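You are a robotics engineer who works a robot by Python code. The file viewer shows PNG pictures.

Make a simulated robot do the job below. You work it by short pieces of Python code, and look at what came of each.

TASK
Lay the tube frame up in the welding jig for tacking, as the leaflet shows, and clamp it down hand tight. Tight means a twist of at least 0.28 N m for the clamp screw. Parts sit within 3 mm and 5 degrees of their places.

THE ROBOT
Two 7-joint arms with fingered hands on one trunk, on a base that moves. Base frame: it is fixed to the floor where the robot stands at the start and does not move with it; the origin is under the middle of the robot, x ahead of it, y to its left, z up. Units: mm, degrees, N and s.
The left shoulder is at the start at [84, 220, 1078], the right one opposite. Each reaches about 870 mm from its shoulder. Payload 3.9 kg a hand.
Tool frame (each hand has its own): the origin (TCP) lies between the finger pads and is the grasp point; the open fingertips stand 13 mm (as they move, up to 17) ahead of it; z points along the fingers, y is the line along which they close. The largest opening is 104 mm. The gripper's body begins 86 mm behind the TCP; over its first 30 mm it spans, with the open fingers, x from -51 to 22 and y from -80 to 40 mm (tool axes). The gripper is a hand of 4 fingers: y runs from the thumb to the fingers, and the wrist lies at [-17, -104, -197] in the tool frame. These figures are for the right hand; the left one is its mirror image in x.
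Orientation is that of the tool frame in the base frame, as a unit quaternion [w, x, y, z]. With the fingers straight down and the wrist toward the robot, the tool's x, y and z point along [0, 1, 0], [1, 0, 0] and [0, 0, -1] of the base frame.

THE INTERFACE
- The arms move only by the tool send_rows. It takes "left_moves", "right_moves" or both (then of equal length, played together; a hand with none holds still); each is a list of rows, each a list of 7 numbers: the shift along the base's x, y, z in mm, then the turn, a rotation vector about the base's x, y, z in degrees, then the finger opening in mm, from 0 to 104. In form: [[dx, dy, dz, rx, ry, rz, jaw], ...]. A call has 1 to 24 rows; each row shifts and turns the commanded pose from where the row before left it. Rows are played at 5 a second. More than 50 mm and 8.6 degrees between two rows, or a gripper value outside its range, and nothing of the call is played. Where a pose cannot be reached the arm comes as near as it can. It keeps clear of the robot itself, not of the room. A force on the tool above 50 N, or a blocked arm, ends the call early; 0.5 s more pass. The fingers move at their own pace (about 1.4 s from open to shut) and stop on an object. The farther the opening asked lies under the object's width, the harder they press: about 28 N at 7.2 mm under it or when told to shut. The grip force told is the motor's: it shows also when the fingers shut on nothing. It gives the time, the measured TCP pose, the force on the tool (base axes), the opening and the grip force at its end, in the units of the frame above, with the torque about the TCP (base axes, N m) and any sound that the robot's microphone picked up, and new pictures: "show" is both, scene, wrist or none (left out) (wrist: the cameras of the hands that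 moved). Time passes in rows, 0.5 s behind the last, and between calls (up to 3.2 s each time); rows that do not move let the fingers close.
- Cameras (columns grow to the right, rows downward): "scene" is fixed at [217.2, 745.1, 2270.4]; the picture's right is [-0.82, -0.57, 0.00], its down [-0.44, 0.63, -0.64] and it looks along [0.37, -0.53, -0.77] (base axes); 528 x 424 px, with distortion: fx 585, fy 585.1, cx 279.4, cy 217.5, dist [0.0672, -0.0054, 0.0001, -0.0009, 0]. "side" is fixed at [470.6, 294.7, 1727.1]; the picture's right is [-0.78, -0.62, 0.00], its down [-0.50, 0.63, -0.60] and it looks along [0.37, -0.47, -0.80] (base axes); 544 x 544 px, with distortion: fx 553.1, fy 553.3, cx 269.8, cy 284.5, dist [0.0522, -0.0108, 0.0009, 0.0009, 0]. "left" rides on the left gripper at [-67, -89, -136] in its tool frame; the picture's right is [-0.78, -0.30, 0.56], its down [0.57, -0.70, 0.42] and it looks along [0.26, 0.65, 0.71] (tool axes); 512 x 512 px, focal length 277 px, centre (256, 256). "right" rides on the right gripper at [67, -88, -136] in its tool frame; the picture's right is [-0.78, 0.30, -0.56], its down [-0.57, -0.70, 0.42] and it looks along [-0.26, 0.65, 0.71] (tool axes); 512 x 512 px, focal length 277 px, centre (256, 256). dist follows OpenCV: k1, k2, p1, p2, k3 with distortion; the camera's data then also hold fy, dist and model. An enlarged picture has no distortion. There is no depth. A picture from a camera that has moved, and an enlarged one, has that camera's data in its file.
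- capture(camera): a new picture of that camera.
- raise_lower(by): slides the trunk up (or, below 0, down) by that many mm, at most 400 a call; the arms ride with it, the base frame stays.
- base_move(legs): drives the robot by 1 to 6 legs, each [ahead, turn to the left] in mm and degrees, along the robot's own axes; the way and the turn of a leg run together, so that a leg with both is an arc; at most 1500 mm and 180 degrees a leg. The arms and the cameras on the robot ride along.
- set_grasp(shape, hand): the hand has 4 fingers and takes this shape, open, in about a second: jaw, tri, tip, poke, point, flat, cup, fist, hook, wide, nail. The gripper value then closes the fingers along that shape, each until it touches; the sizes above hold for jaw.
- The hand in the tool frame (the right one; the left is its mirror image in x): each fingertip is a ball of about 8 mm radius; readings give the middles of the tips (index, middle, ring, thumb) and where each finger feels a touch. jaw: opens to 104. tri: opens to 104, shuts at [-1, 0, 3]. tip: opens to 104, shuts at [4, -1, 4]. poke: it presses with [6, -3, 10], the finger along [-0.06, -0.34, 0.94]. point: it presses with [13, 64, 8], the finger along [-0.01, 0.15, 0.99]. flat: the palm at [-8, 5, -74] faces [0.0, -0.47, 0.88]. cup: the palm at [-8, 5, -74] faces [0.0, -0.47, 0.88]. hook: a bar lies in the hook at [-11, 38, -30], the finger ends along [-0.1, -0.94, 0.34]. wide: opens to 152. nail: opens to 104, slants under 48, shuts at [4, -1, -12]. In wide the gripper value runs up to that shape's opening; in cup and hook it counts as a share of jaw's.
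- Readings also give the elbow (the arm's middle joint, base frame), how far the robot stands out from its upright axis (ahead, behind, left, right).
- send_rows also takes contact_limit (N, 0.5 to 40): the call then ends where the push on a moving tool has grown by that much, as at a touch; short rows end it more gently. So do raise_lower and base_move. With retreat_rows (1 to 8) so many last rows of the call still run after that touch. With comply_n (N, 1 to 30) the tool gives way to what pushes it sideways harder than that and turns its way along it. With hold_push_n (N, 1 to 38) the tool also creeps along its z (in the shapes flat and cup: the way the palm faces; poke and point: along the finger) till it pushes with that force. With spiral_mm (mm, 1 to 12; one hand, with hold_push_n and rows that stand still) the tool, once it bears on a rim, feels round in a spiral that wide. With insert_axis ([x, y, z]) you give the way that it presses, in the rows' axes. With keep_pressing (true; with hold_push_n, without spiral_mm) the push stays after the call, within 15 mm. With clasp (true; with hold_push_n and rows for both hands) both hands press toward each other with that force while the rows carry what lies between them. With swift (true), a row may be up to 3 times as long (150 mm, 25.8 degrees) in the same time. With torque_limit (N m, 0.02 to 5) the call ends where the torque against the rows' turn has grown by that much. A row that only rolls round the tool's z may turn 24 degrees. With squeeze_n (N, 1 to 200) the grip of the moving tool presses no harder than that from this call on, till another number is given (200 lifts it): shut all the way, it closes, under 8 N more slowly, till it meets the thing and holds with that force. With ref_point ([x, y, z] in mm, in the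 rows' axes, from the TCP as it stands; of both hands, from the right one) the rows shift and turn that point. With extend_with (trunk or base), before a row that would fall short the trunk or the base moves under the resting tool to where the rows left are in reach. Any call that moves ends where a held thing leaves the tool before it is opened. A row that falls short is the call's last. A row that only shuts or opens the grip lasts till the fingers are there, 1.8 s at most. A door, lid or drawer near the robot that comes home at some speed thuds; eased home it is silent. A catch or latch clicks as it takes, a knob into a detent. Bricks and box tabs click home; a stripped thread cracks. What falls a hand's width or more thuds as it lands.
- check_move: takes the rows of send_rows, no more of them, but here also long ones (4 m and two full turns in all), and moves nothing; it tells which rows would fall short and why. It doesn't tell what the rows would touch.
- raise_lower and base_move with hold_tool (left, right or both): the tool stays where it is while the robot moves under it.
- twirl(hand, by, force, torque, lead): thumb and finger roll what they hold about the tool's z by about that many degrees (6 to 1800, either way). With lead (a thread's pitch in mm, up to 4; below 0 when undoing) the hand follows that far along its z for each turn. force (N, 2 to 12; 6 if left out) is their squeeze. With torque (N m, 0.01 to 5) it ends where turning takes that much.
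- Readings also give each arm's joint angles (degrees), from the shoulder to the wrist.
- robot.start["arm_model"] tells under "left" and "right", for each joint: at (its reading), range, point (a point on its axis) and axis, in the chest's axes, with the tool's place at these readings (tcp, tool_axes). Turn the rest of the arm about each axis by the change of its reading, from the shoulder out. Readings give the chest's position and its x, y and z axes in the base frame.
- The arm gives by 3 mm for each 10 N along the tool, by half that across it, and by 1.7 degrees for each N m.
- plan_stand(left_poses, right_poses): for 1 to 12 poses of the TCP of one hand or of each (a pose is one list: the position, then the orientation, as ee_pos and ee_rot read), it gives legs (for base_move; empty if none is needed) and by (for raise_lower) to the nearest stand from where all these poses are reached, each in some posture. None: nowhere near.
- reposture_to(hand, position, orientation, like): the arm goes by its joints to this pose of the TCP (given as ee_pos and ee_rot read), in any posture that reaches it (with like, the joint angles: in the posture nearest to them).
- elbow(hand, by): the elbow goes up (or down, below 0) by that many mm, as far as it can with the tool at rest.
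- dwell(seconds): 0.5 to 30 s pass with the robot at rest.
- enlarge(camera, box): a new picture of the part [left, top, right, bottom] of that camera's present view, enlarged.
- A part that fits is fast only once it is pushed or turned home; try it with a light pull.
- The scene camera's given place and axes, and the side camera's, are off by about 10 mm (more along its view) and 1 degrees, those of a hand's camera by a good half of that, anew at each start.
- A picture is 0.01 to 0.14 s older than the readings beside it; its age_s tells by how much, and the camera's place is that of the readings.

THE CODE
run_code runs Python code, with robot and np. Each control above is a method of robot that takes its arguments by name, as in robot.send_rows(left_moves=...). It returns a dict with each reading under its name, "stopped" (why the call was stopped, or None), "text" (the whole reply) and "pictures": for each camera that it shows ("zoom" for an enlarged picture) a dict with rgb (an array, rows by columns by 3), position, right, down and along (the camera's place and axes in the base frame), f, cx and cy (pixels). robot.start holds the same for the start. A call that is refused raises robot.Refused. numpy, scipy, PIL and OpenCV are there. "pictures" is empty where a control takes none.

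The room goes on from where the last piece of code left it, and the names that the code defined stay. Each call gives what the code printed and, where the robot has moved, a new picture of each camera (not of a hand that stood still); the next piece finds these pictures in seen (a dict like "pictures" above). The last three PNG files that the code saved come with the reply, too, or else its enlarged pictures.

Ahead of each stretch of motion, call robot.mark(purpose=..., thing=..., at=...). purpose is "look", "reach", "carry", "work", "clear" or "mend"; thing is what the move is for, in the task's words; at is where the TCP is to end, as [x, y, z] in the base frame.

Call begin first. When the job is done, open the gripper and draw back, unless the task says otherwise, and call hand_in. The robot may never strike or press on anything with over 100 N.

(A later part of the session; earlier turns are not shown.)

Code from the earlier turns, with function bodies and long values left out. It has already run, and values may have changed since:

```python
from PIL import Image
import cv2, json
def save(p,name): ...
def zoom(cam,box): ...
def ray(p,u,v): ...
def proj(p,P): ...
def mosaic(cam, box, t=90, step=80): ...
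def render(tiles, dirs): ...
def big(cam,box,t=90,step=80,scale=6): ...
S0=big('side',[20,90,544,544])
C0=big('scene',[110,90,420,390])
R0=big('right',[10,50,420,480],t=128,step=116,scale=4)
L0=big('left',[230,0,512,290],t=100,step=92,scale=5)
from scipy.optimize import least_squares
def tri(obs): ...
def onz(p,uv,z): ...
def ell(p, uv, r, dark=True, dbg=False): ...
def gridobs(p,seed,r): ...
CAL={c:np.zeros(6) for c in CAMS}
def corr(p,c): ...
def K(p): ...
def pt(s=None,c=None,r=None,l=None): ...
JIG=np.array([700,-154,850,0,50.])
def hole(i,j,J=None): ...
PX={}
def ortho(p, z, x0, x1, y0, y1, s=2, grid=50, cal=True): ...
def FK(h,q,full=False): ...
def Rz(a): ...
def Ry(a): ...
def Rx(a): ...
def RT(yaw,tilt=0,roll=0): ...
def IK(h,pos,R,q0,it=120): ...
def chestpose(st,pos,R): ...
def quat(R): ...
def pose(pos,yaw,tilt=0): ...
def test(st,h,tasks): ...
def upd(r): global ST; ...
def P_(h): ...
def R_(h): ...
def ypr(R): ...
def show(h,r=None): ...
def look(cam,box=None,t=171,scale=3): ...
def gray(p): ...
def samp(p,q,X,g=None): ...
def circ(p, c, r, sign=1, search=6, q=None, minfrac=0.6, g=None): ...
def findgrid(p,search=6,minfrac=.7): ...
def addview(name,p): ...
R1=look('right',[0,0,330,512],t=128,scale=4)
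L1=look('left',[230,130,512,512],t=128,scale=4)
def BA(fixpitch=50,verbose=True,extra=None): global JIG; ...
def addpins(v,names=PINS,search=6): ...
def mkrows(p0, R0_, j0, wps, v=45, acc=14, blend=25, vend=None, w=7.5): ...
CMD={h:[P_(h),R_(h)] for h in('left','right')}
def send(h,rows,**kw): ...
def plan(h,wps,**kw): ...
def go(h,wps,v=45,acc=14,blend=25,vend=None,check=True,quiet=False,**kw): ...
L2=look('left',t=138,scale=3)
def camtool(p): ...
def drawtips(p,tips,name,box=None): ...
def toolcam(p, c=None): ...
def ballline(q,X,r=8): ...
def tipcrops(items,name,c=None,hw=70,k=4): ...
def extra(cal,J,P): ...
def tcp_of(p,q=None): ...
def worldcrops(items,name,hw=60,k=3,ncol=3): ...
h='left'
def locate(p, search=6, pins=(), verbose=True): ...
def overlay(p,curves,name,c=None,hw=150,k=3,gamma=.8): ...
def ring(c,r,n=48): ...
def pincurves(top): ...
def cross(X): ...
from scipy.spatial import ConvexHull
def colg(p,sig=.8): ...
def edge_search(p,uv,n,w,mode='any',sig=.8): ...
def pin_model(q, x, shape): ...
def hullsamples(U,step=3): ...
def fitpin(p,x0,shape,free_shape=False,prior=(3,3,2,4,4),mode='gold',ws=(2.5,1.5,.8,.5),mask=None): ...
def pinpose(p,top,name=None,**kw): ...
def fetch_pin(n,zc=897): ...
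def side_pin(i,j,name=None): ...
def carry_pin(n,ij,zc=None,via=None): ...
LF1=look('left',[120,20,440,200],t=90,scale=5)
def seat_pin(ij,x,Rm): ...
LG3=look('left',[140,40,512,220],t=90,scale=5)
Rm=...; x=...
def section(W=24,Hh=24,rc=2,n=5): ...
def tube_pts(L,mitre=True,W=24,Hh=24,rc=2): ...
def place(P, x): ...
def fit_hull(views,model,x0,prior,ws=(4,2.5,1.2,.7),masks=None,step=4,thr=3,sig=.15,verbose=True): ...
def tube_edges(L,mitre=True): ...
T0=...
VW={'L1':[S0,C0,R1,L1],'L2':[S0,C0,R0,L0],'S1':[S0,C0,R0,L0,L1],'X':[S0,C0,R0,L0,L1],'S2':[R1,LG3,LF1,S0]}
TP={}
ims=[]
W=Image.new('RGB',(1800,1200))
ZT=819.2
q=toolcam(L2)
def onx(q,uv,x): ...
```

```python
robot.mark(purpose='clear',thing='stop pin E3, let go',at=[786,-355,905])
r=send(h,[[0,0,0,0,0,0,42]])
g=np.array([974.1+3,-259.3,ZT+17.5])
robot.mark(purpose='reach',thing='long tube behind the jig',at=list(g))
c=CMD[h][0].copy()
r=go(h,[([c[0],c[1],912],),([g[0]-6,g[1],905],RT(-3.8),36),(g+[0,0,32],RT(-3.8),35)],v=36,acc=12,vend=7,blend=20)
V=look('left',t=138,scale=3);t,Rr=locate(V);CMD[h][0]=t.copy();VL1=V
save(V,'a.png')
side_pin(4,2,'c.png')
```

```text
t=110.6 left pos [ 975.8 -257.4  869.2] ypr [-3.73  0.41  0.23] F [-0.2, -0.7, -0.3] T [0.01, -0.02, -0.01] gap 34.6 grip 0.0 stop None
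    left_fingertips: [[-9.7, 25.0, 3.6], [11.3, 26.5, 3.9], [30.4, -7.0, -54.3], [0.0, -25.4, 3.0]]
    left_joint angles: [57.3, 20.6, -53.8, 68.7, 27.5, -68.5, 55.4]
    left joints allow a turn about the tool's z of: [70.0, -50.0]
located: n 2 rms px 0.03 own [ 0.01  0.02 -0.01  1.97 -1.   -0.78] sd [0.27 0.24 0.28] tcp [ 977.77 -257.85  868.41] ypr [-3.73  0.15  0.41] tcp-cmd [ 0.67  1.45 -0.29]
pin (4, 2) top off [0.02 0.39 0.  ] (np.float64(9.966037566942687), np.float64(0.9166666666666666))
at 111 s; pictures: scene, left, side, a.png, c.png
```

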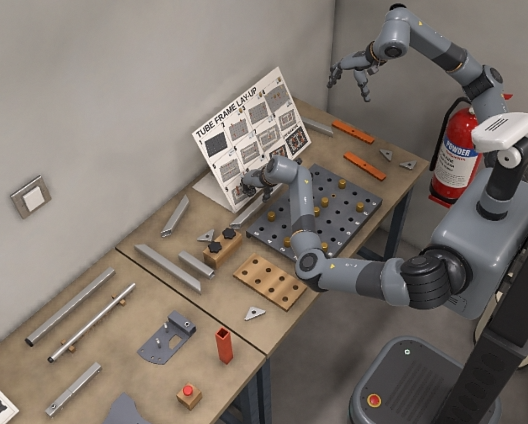

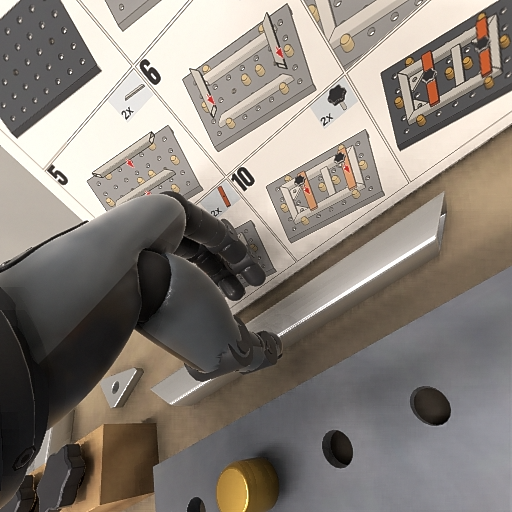

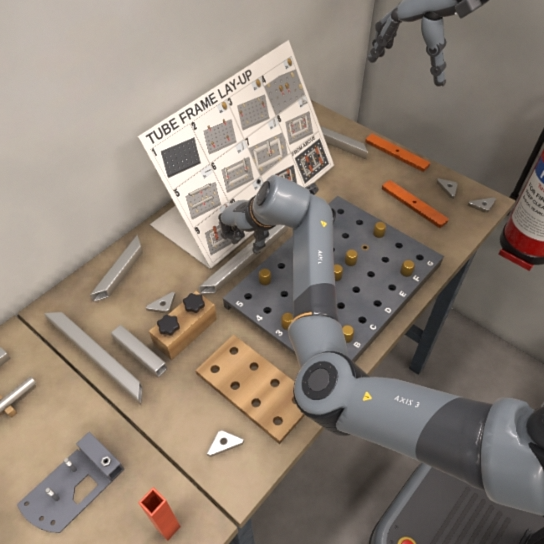

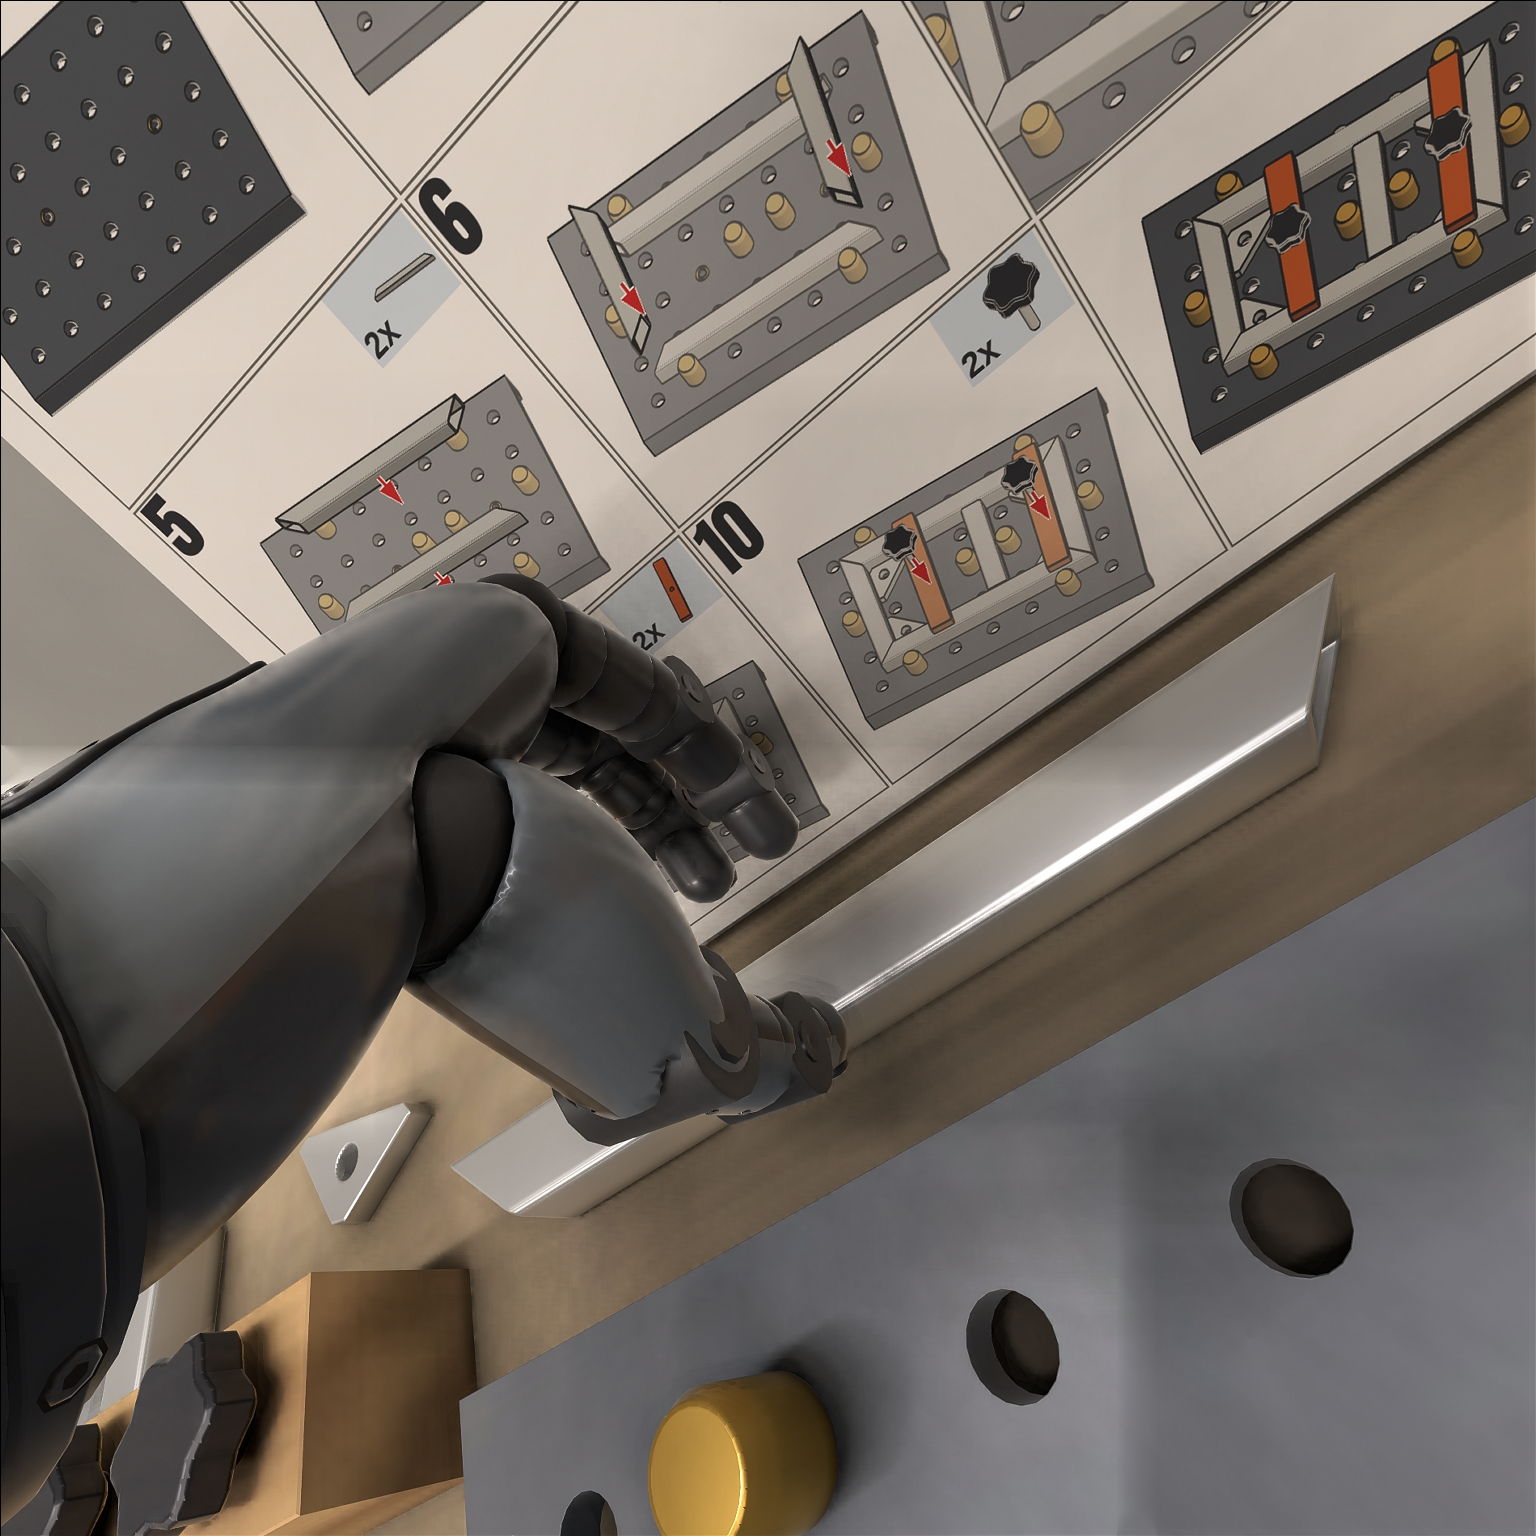

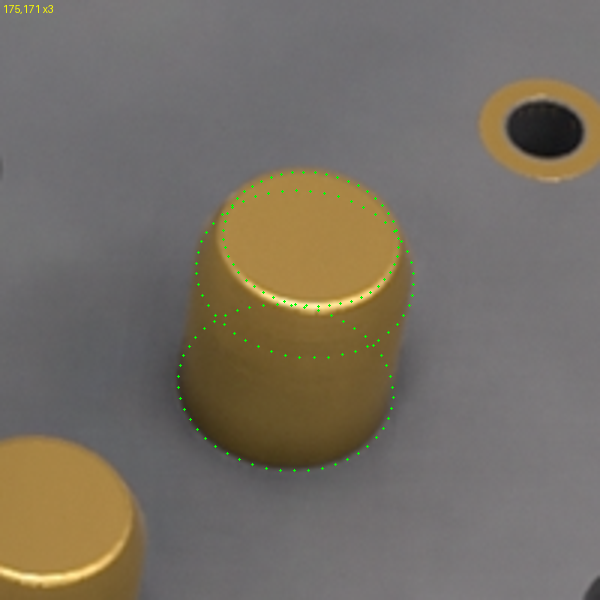

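```python
HP=np.array([(-5,272),(88,216),(160,188),(184,190),(232,218),(270,266),(272,290),(248,304),(240,300),(238,312),(262,326),(286,332),(287,360),(246,379),(198,385),(135,334),(50,434),(-5,512)],float)
def handmask(p):
    if p['cam'] not in('left','right'): return None
    poly=(HP-256)/277
    if p['cam']=='right': poly=poly*[-1,1]
    poly=(poly*p['f']+[p['cx'],p['cy']]).astype(np.float32)
    return lambda uv:np.array([cv2.pointPolygonTest(poly,(float(a),float(b)),False)<0 for a,b in uv])
m=lambda y:place(tube_pts(y[4],True,y[5],y[6],y[7]),y[:4])
vs=[VL1,S0,C0,R1,L1]
y=fit_hull(vs,m,[974,-259.5,819.3,-3.6,272.6,24,23,2],[5,5,.5,3,3,1,2,.7],ws=(2.5,1.5,1,.7),masks=[handmask(v) for v in vs])
def tube_edges2(L,mitre=True,W=24,Hh=24,rc=2):
    P=tube_pts(L,mitre,W,Hh,rc);n=len(P)//2
    def dens(A): return np.concatenate([np.linspace(A[i],A[(i+1)%len(A)],max(1,int(np.linalg.norm(A[i]-A[(i+1)%len(A)])/1.5)),endpoint=False) for i in range(len(A))])
    return np.concatenate([dens(P[:n]),dens(P[n:])]+[np.linspace(P[k],P[k+n],int(L/4)) for k in(2,7,12,17)])
cur=[place(tube_edges2(y[4],True,*y[5:8]),y[:4])]
ims=[overlay(VL1,cur,None,c=place(np.array([[0,s*122,12]]),y[:4])[0],hw=130,k=3,gamma=.7) for s in(1,-1)]+[overlay(S0,cur,None,c=place(np.array([[0,s*122,12]]),y[:4])[0],hw=78,k=5,gamma=.7) for s in(1,-1)]
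W=Image.new('RGB',(1560,1560));[W.paste(im,(780*(i%2),780*(i//2))) for i,im in enumerate(ims)];W.save('a.png')
```

```text
fit [ 974.27 -260.32  818.39   -3.53  272.33   24.67   23.39    0.21] sd [0.09 0.18 0.21 0.08 0.41 0.35 0.55 0.5 ] inl [(392, 430), (363, 365), (145, 186), (201, 269), (319, 344)]
at 111 s; pictures: a.png
```

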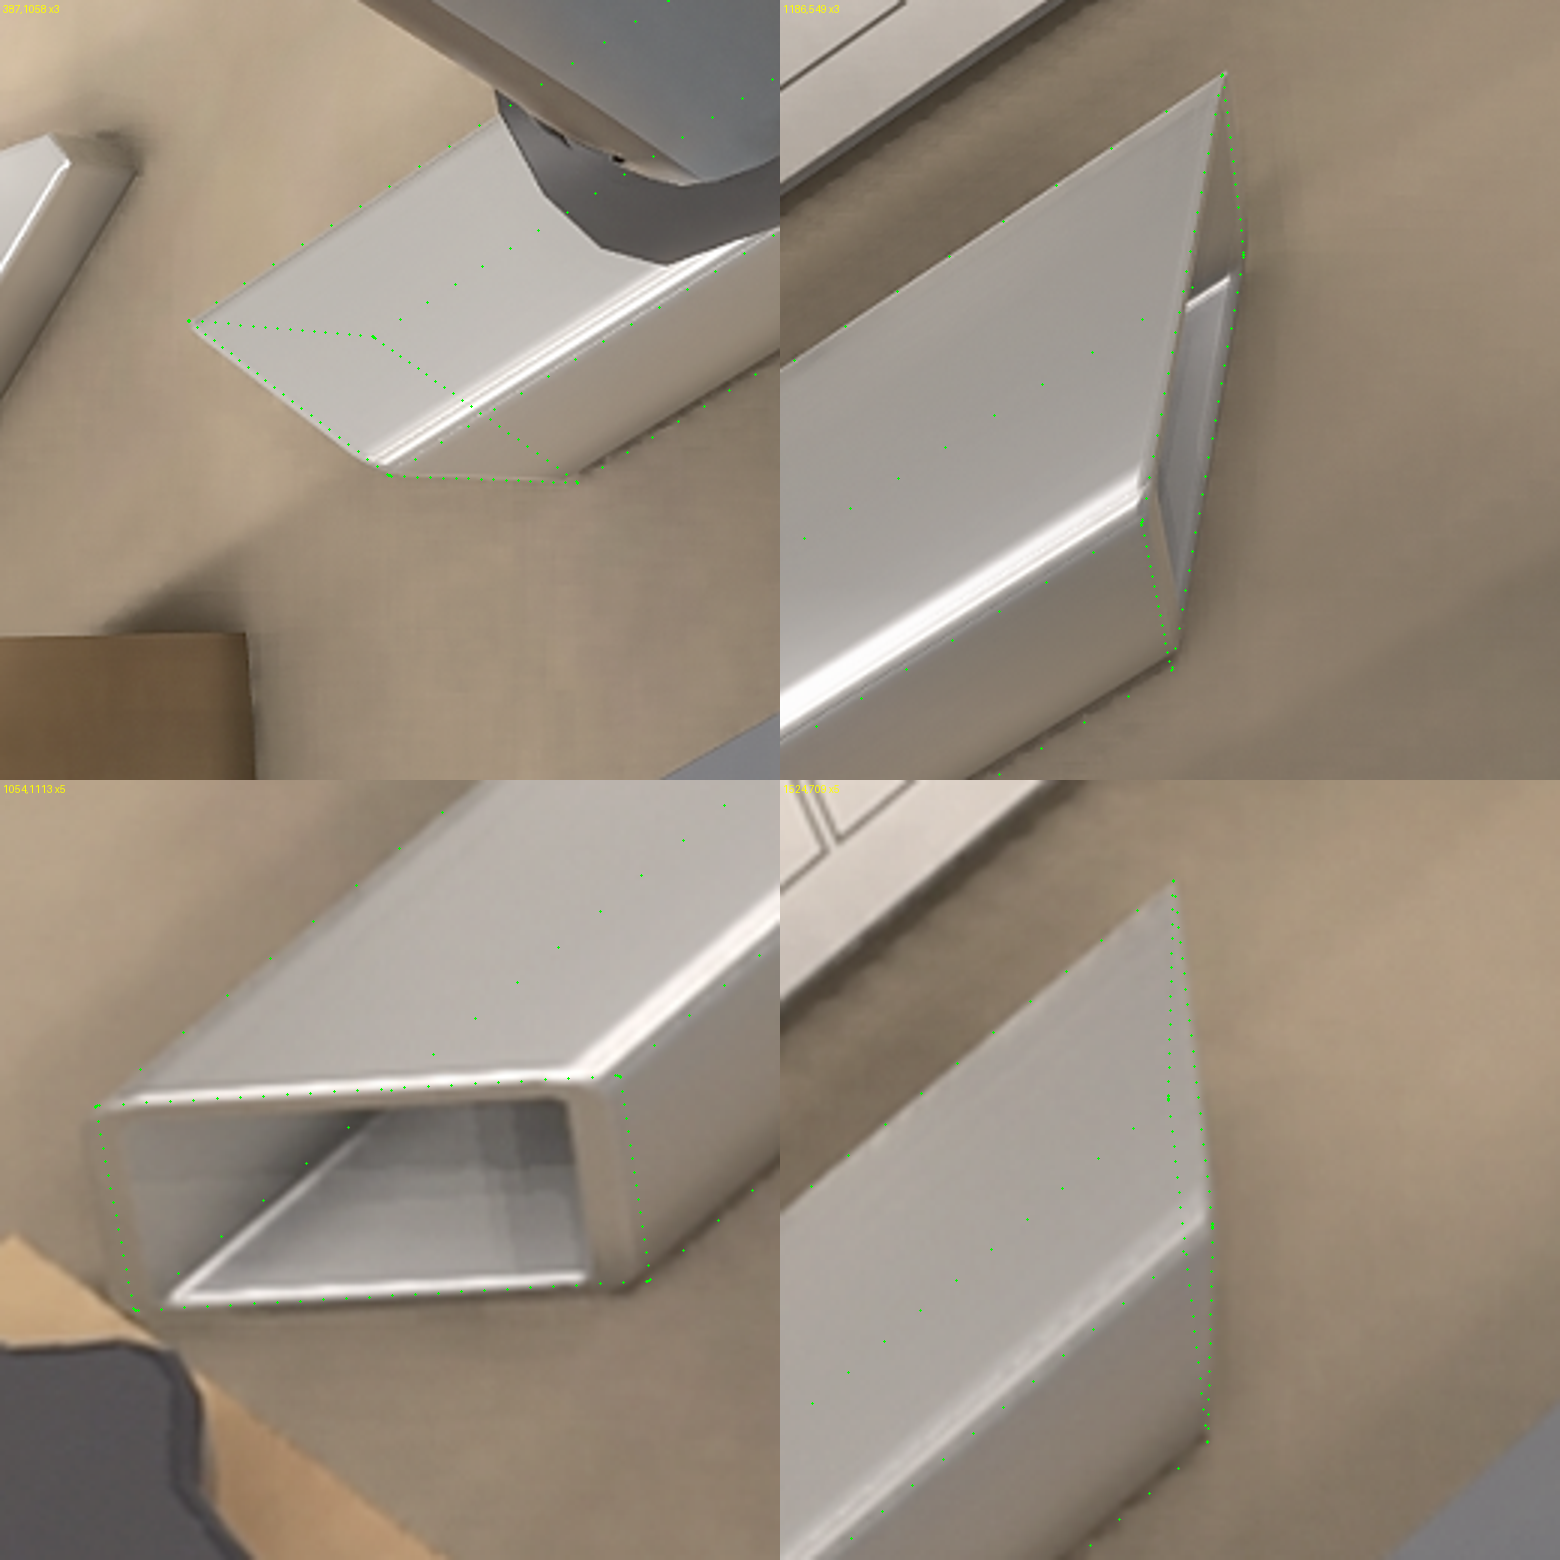

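```python
g=np.array([974.3+2.6,-260.1,ZT+18])
r=go(h,[([g[0],g[1],g[2]+22],RT(-3.6)),(g,)],v=5,acc=5,blend=5,contact_limit=3)
if not r['stopped']:
    r=send(h,[[-1.3,0,0,0,0,0,28],[-.7,0,0,0,0,0,22],[0,0,0,0,0,0,6]],squeeze_n=24);show(h,r)
V=look('left',t=138,scale=3);t,Rr=locate(V);save(V,'a.png')
```

```text
t=112.7 left pos [ 973.3 -261.1  839.3] ypr [-3.65  0.09  0.4 ] F [-1.3, -1.2, 2.4] T [-0.03, -0.09, 0.02] gap 34.4 grip 0.0 stop None
    left_fingertips: [[-9.7, 25.0, 3.6], [10.7, 23.6, 3.8], [30.4, -7.0, -54.3], [0.0, -25.4, 3.0]]
    left_touch: [-, [10.8, 46.3, -2.1], -, -]
    left_joint angles: [55.7, 18.7, -55.3, 65.4, 25.4, -64.9, 56.4]
    left joints allow a turn about the tool's z of: [70.0, -50.0]
t=113.9 left pos [ 971.8 -260.   839. ] ypr [-3.65  0.26  0.4 ] F [0.3, -0.6, -0.2] T [0.01, -0.02, -0.03] gap 24.3 grip 23.7 stop None
    left_fingertips: [[-8.9, 19.9, 3.0], [10.8, 19.1, 4.0], [30.0, -7.6, -62.5], [0.3, -16.2, 1.7]]
    left_touch: [[-8.8, 14.0, 2.7], [10.8, 13.8, 3.0], -, [-0.2, -11.9, 1.4]]
    left_joint angles: [55.3, 19.0, -55.2, 66.2, 25.3, -65.2, 56.5]
    left joints allow a turn about the tool's z of: [70.0, -50.0]
located: n 2 rms px 0.04 own [ 0.01  0.02  0.01  1.35 -0.84 -0.51] sd [0.22 0.19 0.22] tcp [ 974.38 -260.95  837.54] ypr [-3.77  0.08  0.43] tcp-cmd [-0.52 -0.85  0.34]
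at 114 s; pictures: scene, left, side, a.png
```

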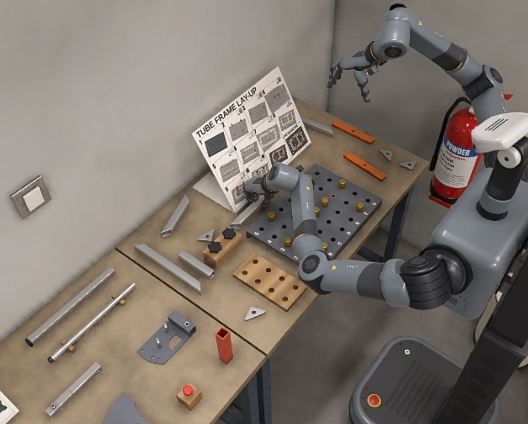

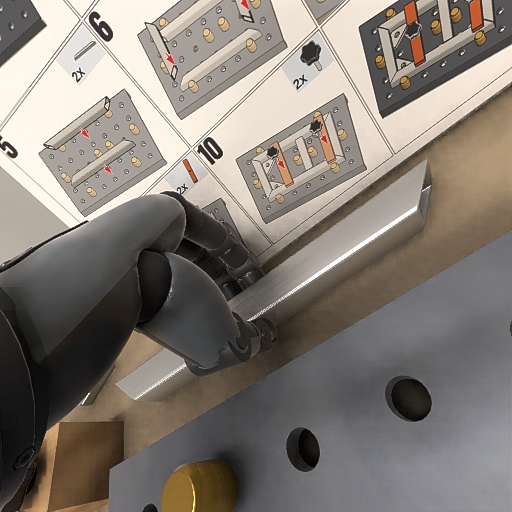

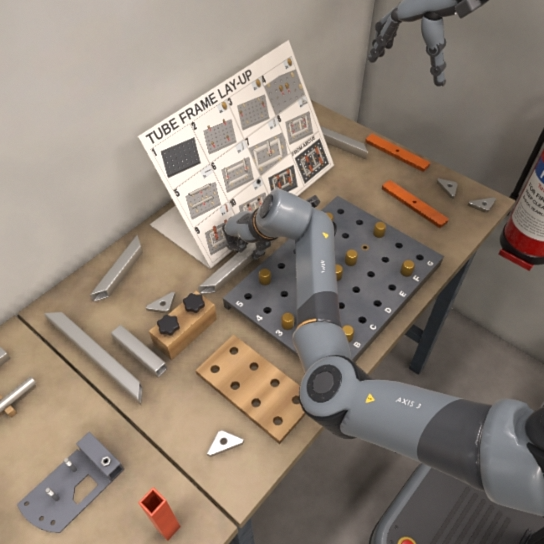

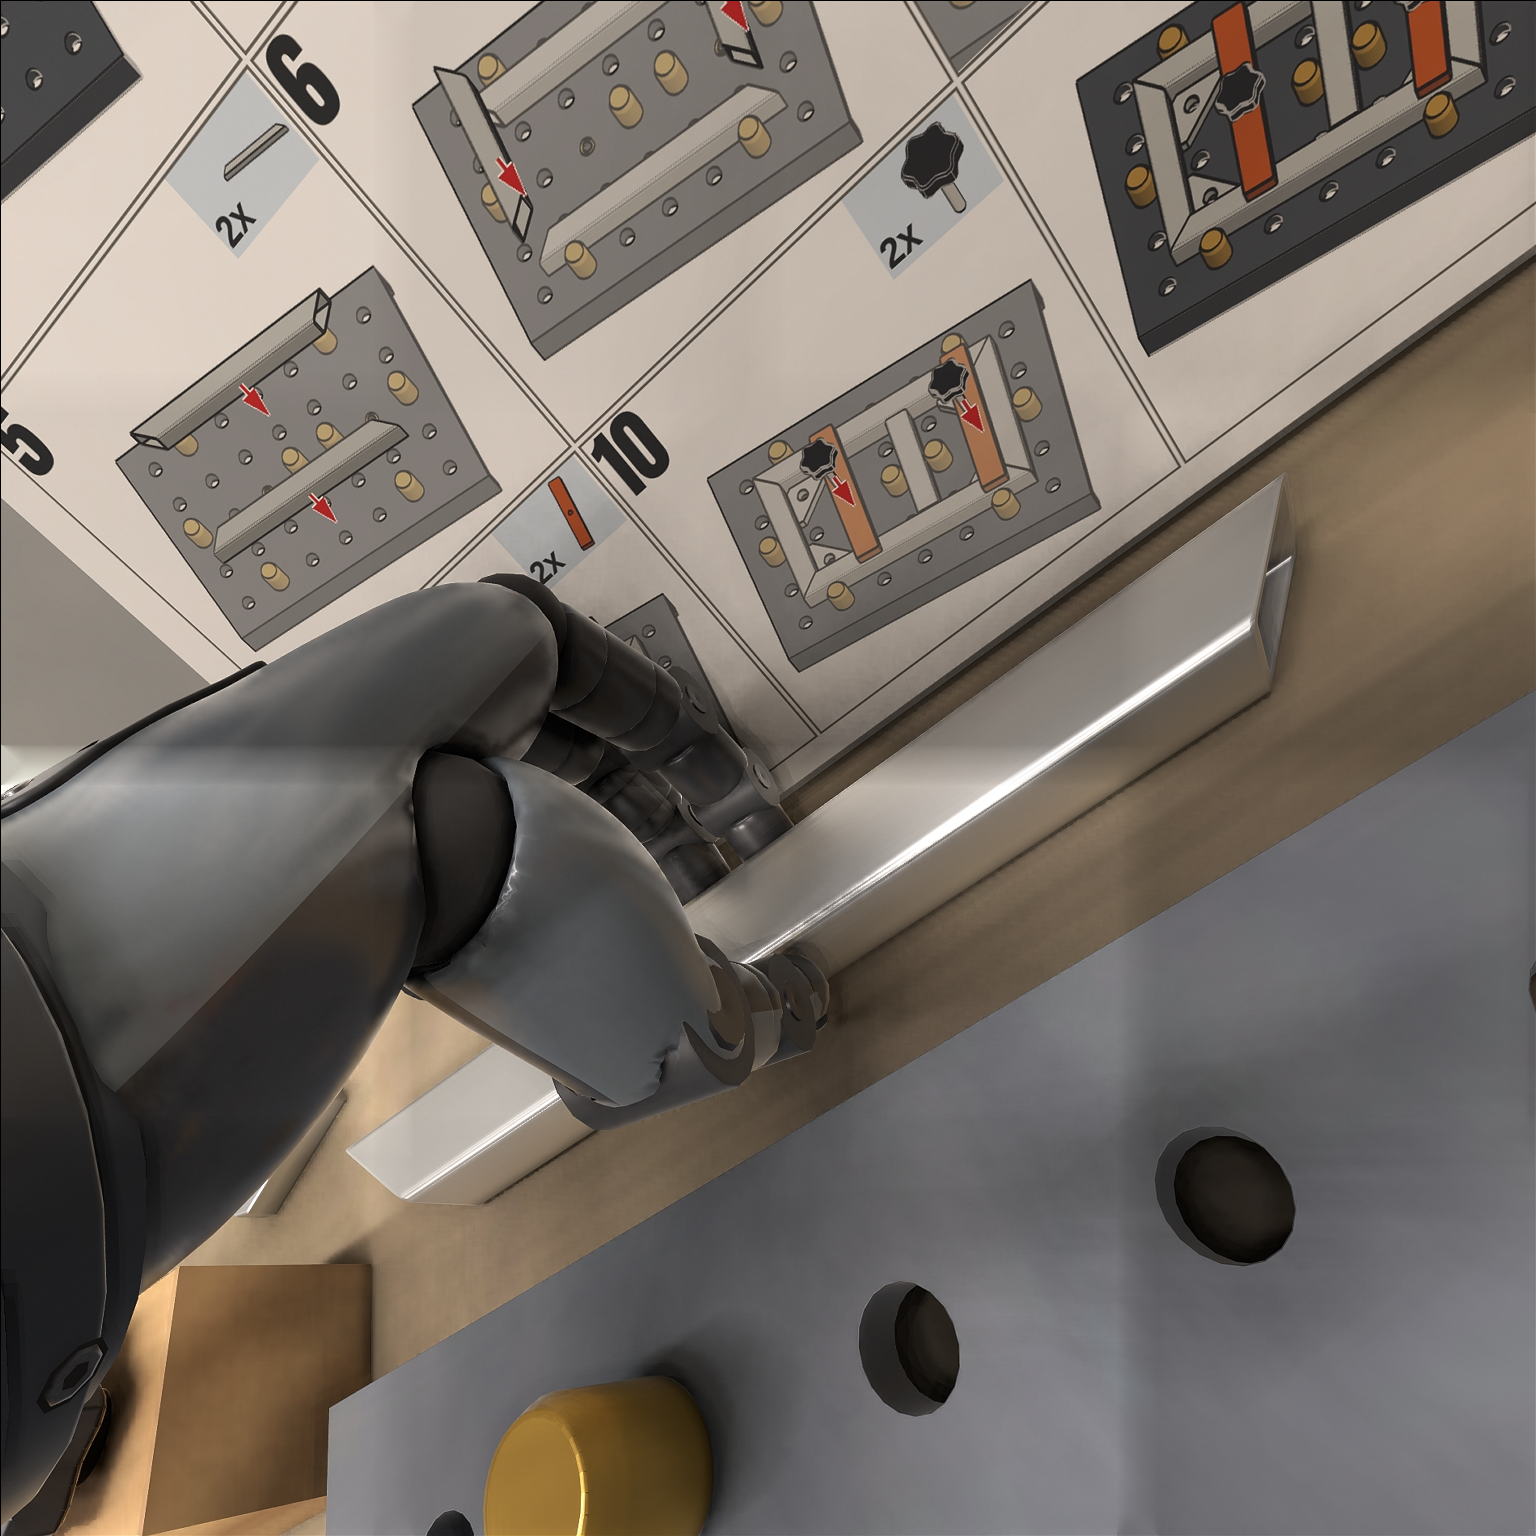

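```python
def J(a,b,z=0): return hole(b/50,a/50)+[0,0,z]
def toJ(X):
    d=Rz(JIG[3]).T@(np.array(X[:3])-JIG[:3]);return np.array([d[0],-d[1],d[2]])
def fit_hull(views,model,x0,prior,ws=(4,2.5,1.2,.7),masks=None,step=4,thr=3,sig=.15,verbose=True,zmin=None,keep=None):
    x=np.array(x0,float);prior=np.array(prior,float);qs=[K(p) for p in views]
    if masks is None: masks=[handmask(p) if 'tcp' in p else None for p in views]
    for w in ws:
        D=[]
        for i,(p,q) in enumerate(zip(views,qs)):
            P=model(x);U=proj(q,P);vi=ConvexHull(U).vertices;v=U[vi];e=np.roll(v,-1,0)-v;l=np.linalg.norm(e,axis=1);S=np.r_[0,np.cumsum(l)]
            s=np.arange(0,S[-1],step);k=np.searchsorted(S,s,'right')-1;fr=((s-S[k])/l[k])[:,None]
            X=P[vi][k]*(1-fr)+np.roll(P[vi],-1,0)[k]*fr;uv=proj(q,X);t_=e[k]/l[k,None];n=np.c_[t_[:,1],-t_[:,0]]
            pxmm=q['f']/((X-q['position'])@q['along'])
            Hh,Ww=p['rgb'].shape[:2];ok=(uv[:,0]>8)&(uv[:,1]>8)&(uv[:,0]<Ww-8)&(uv[:,1]<Hh-8)
            if masks[i] is not None: ok&=masks[i](uv)
            if zmin is not None: ok&=X[:,2]>zmin
            if keep is not None: ok&=keep(X)
            if ok.sum()<5: continue
            uv,n,pxmm=uv[ok],n[ok],pxmm[ok]
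            o,m=edge_search(p,uv,n,max(2.5,w*np.median(pxmm)));ok=m>thr
            D.append((q,(uv+n*o[:,None])[ok],n[ok],pxmm[ok]))
        def g(y):
            P=model(y);return [((proj(q,P)@N.T).max(0)-(E*N).sum(1))/s/sig for q,E,N,s in D]
        sc=max(1,w*1.5)
        def f(y):
            a=np.concatenate(g(y));return np.r_[np.sign(a)*sc*np.sqrt(np.log1p((a/sc)**2))*.4,(y-x0)/prior]
        s=least_squares(f,x);x=s.x
    sd=np.sqrt(np.diag(np.linalg.inv(s.jac.T@s.jac)))
    if verbose: print('fit',x.round(2),'sd',sd.round(2),'inl',[(int((np.abs(a)<2.5).sum()),len(a)) for a in g(x)])
    return x
m=lambda y:place(tube_pts(y[4],True,24,24,2),y[:4])
y=fit_hull([V],m,[974.5,-260,ZT,-3.6,273.5],[3,3,.3,2,1],ws=(2.5,1.5,1,.7),zmin=ZT+5)
tube_t=Rr.T@(y[:3]-t);tube_R=Rr.T@Rz(y[3]);print(tube_t)
CMD[h][0]=t.copy()
robot.mark(purpose='carry',thing='long tube to pins B5 and F5',at=list(J(175,150,18)))
Rg=Rz(JIG[3]-y[3])@CMD[h][1];tg=J(170,150,10)-Rz(JIG[3]-y[3])@(y[:3]-t)
c=CMD[h][0].copy()
r=go(h,[(c+[-2,0,68],),([tg[0],tg[1],c[2]+68],Rg),(tg,)],v=24,acc=8,vend=6,blend=16)
V=look('left',t=138,scale=3);t,Rr=locate(V);CMD[h][0]=t.copy();save(V,'a.png')
```

```text
fit [ 975.52 -260.44  818.93   -3.13  271.72] sd [0.22 0.19 0.27 0.06 0.53] inl [(219, 220)]
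[ 0.44156499  1.12502728 18.6197449 ]
t=117.1 left pos [ 857.6 -309.3  876. ] ypr [-3.73  0.33  0.31] F [-0.5, 0.3, -4.1] T [0.0, 0.01, -0.01] gap 23.6 grip 23.4 stop None
    left_fingertips: [[-8.9, 19.9, 3.0], [10.8, 19.1, 4.0], [30.7, -5.1, -63.5], [-0.5, -15.9, 1.4]]
    left_touch: [[-9.3, 13.7, 3.0], [11.0, 13.8, 3.3], -, [-0.7, -11.1, 2.4]]
    left_joint angles: [49.1, 22.0, -57.5, 94.1, 19.2, -84.5, 68.2]
    left joints allow a turn about the tool's z of: [130.0, -60.0]
located: n 8 rms px 0.1 own [-0.07 -0.07 -0.05  0.93 -1.58 -0.47] sd [0.21 0.21 0.1 ] tcp [ 859.76 -309.71  875.97] ypr [-3.71  0.21  0.45] tcp-cmd [ 1.62  0.9  -2.04]
at 117 s; pictures: scene, left, side, a.png
```

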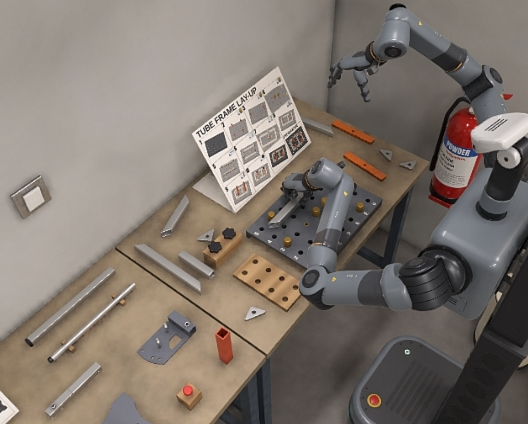

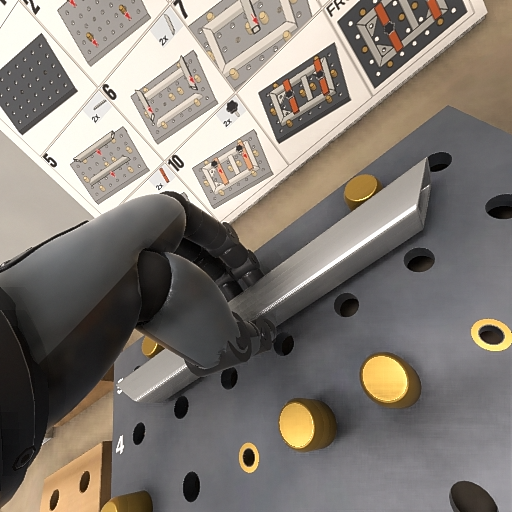

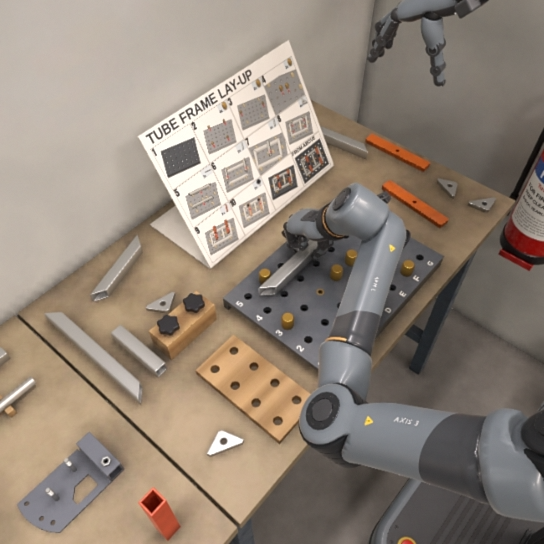

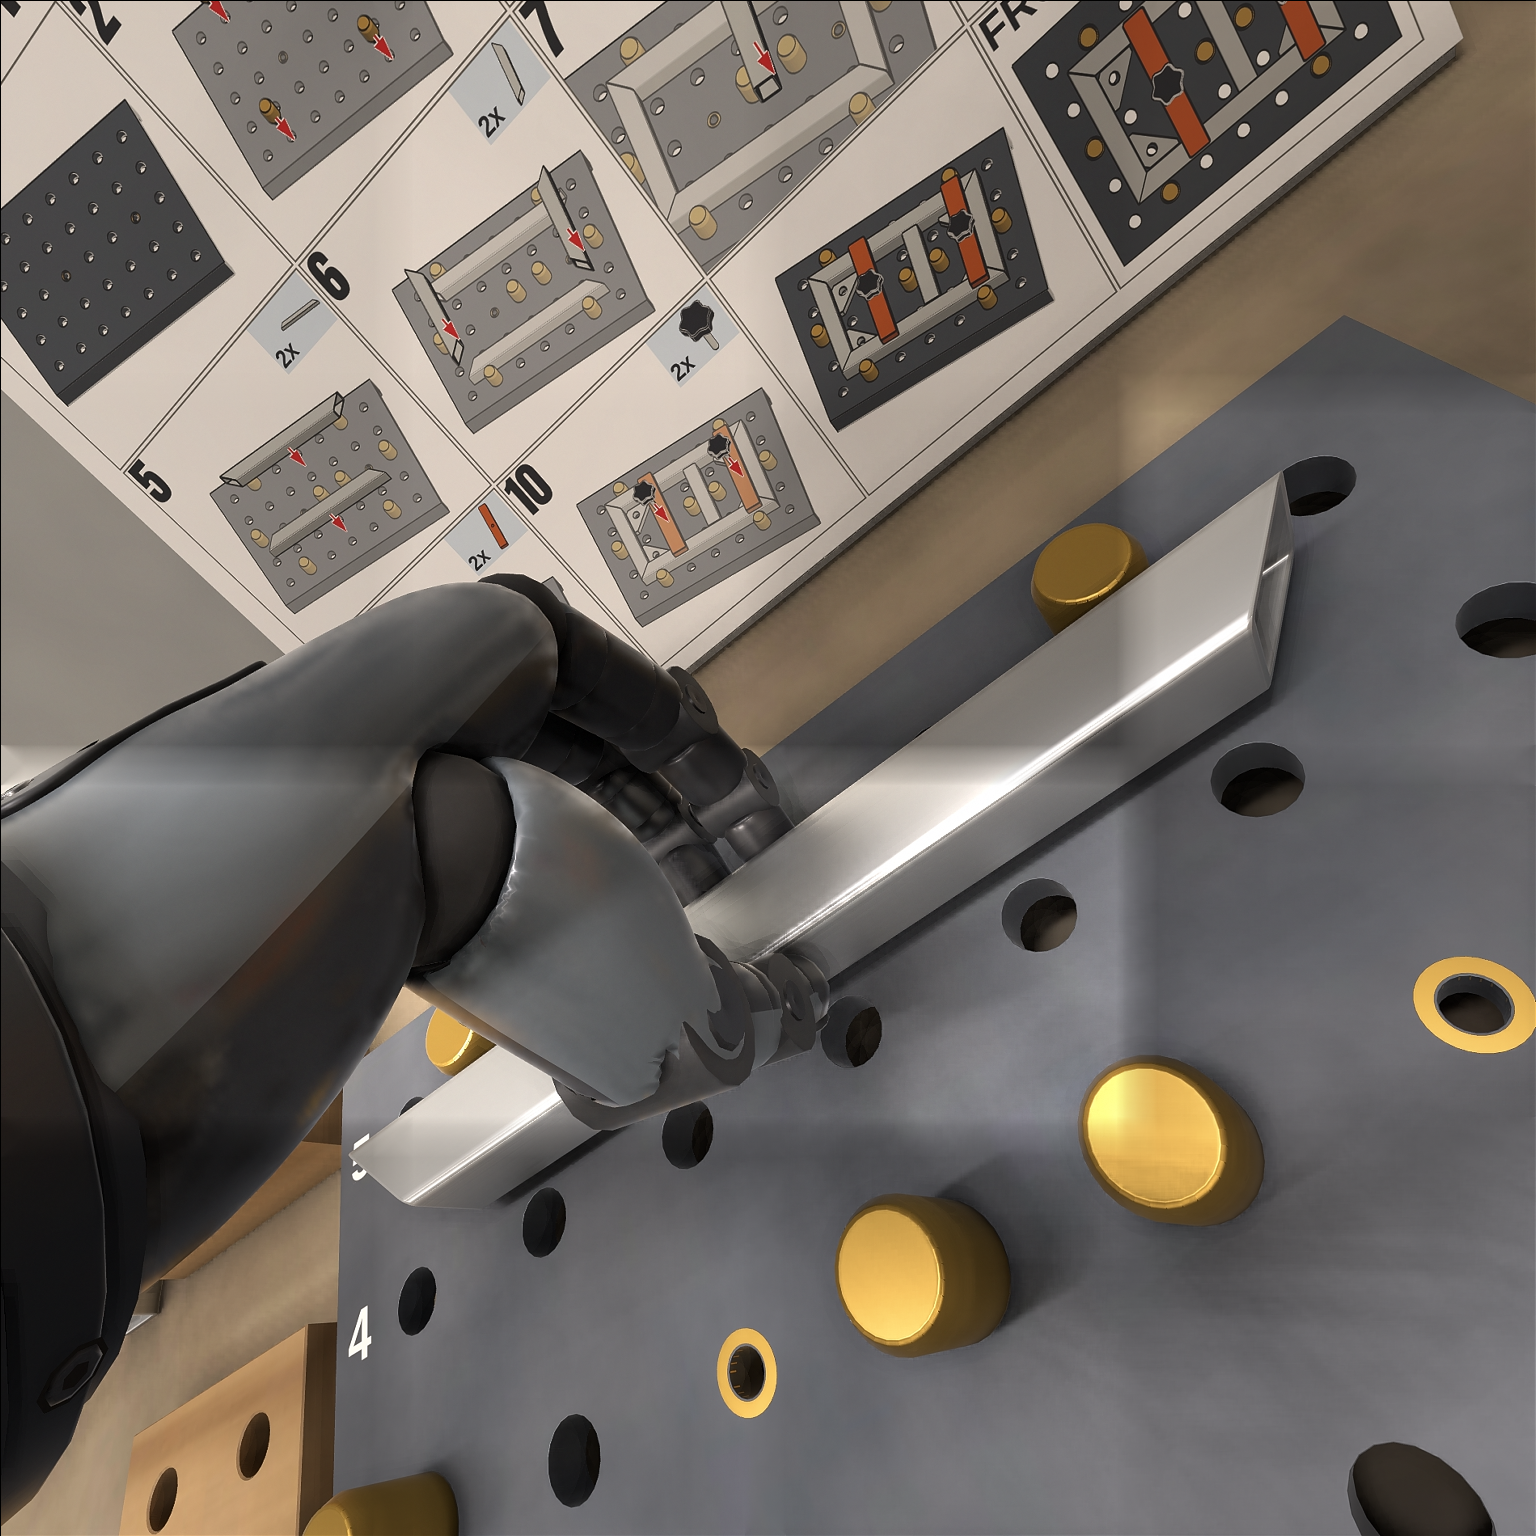

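```python
def fixed_look(cam,pts,margin=14):
    base=corr(dict(robot.start['pictures'][cam]),CAL[cam]);uv=proj(base,np.array(pts))
    lo=np.floor(uv.min(0)-margin).astype(int);hi=np.ceil(uv.max(0)+margin).astype(int);hi=np.maximum(hi,lo+90)
    Hh,Ww=base['rgb'].shape[:2];ov=np.maximum(hi-[Ww,Hh],0);hi-=ov;lo=np.maximum(np.minimum(lo,hi-90),0)
    q=big(cam,[lo[0],lo[1],hi[0],hi[1]]);q['cam']=cam;return q
JC=[J(-10,-10),J(210,-10,30),J(210,310,30),J(-10,310)]
def rightview():
    V=look('right',[0,170,230,512],t=100,scale=5);locate(V);return V
Sv=fixed_look('side',JC);Rv=rightview()
o,res=findgrid(Sv,2);print(np.mean(list(res.values()),0))
m=lambda y:place(tube_pts(y[6],True,y[7],y[8],y[9]),y[:6])
x0=np.r_[t+Rr@tube_t,JIG[3],0,0,273,24,24,2]
y=fit_hull([V,Sv,Rv],m,x0,[3,3,3,2,2,2,2,1,1,.7],ws=(2.5,1.5,1,.6));print(toJ(y))
cur=[place(tube_edges2(y[6],True,*y[7:10]),y[:6])]
def panel(views,cur,centres,name='a.png',mm=28,size=520):
    ims=[]
    for c in centres:
        for p in views:
            q=K(p);hw=int(mm*q['f']/((np.array(c)-q['position'])@q['along']));ims.append(overlay(p,cur,None,c=c,hw=hw,k=size/2/hw,gamma=.7))
    n=len(views);W=Image.new('RGB',(size*n,size*len(centres)));[W.paste(im,(size*(i%n),size*(i//n))) for i,im in enumerate(ims)];W.save(name)
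panel([V,Sv,Rv],cur,[place(np.array([[0,s*122,12]]),y[:6])[0] for s in(1,-1)])
```

```text
located: n 9 rms px 0.06 own [ 0.02 -0.05 -0.03 -0.67 -0.08 -0.43] sd [0.56 0.58 0.38] tcp [ 806.3  -485.22 1211.47] ypr [-3.39 -0.13 -0.09] tcp-cmd [-0.6   0.58 -0.23]
[-0.01364191 -0.0179506   7.8908283 ]
fit [ 861.39 -309.18  856.01   -2.81   -0.25    0.16  273.66   24.57   24.21    1.8 ] sd [0.12 0.11 0.28 0.04 0.47 0.08 0.31 0.21 0.5  0.51] inl [(330, 398), (128, 218), (263, 296)]
[172.06110125 148.9587348    6.61683292]
at 117 s; pictures: a.png
```

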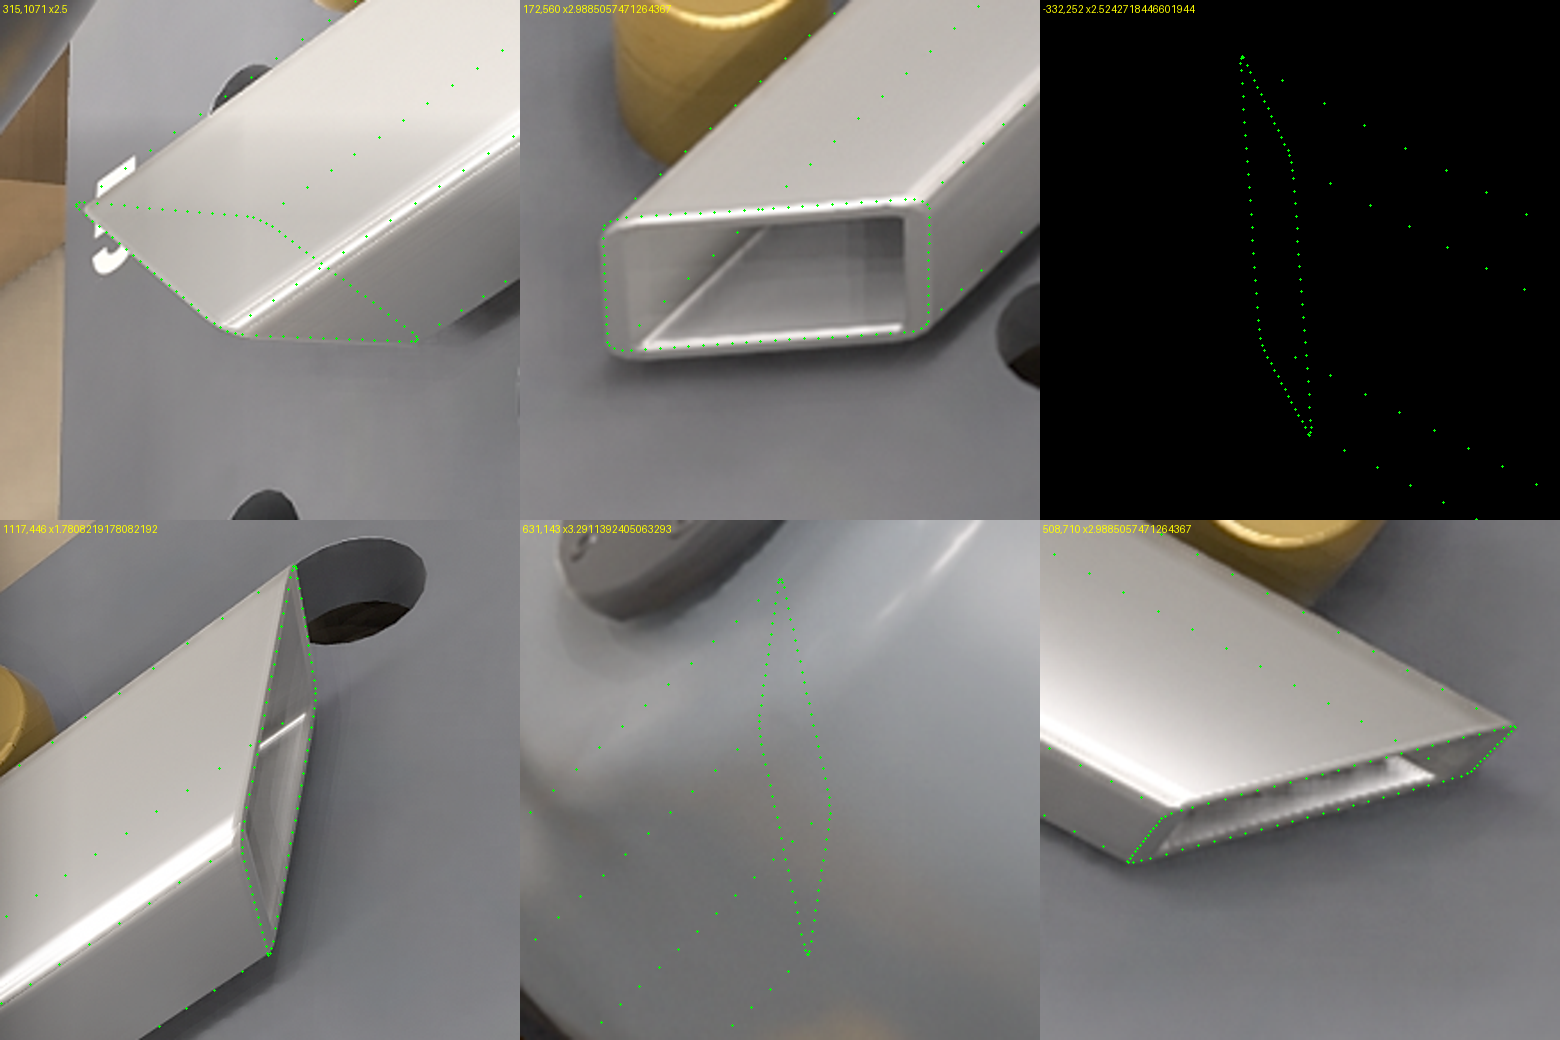

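```python
for W0 in(24,25):
    x0=np.r_[y[:3]+[-.5,0,-.5],-2.5,0,0,274,W0,W0,2]
    y2=fit_hull([V,Sv,Rv],m,x0,[3,3,3,2,2,2,2,1,1,.7],ws=(2.5,2.5,2,1.5,1.5,1,.6),sig=.2);print(toJ(y2))
y=y2
cur=[place(tube_edges2(y[6],True,*y[7:10]),y[:6])]
panel([V,Sv,Rv],cur,[place(np.array([[0,s*122,12]]),y[:6])[0] for s in(1,-1)])
```

```text
fit [ 861.53 -309.2   855.84   -2.8    -0.85    0.13  273.95   24.68   24.23    1.69] sd [0.15 0.12 0.32 0.05 0.59 0.1  0.35 0.23 0.56 0.54] inl [(377, 410), (210, 218), (284, 296)]
[172.19580937 148.97003963   6.44903389]
fit [ 861.59 -309.23  855.76   -2.84   -1.35   -0.    274.1    25.07   24.42    2.3 ] sd [0.13 0.11 0.28 0.04 0.52 0.08 0.33 0.24 0.5  0.5 ] inl [(390, 409), (206, 217), (286, 294)]
[172.26089117 148.99915126   6.36499958]
at 117 s; pictures: a.png
```

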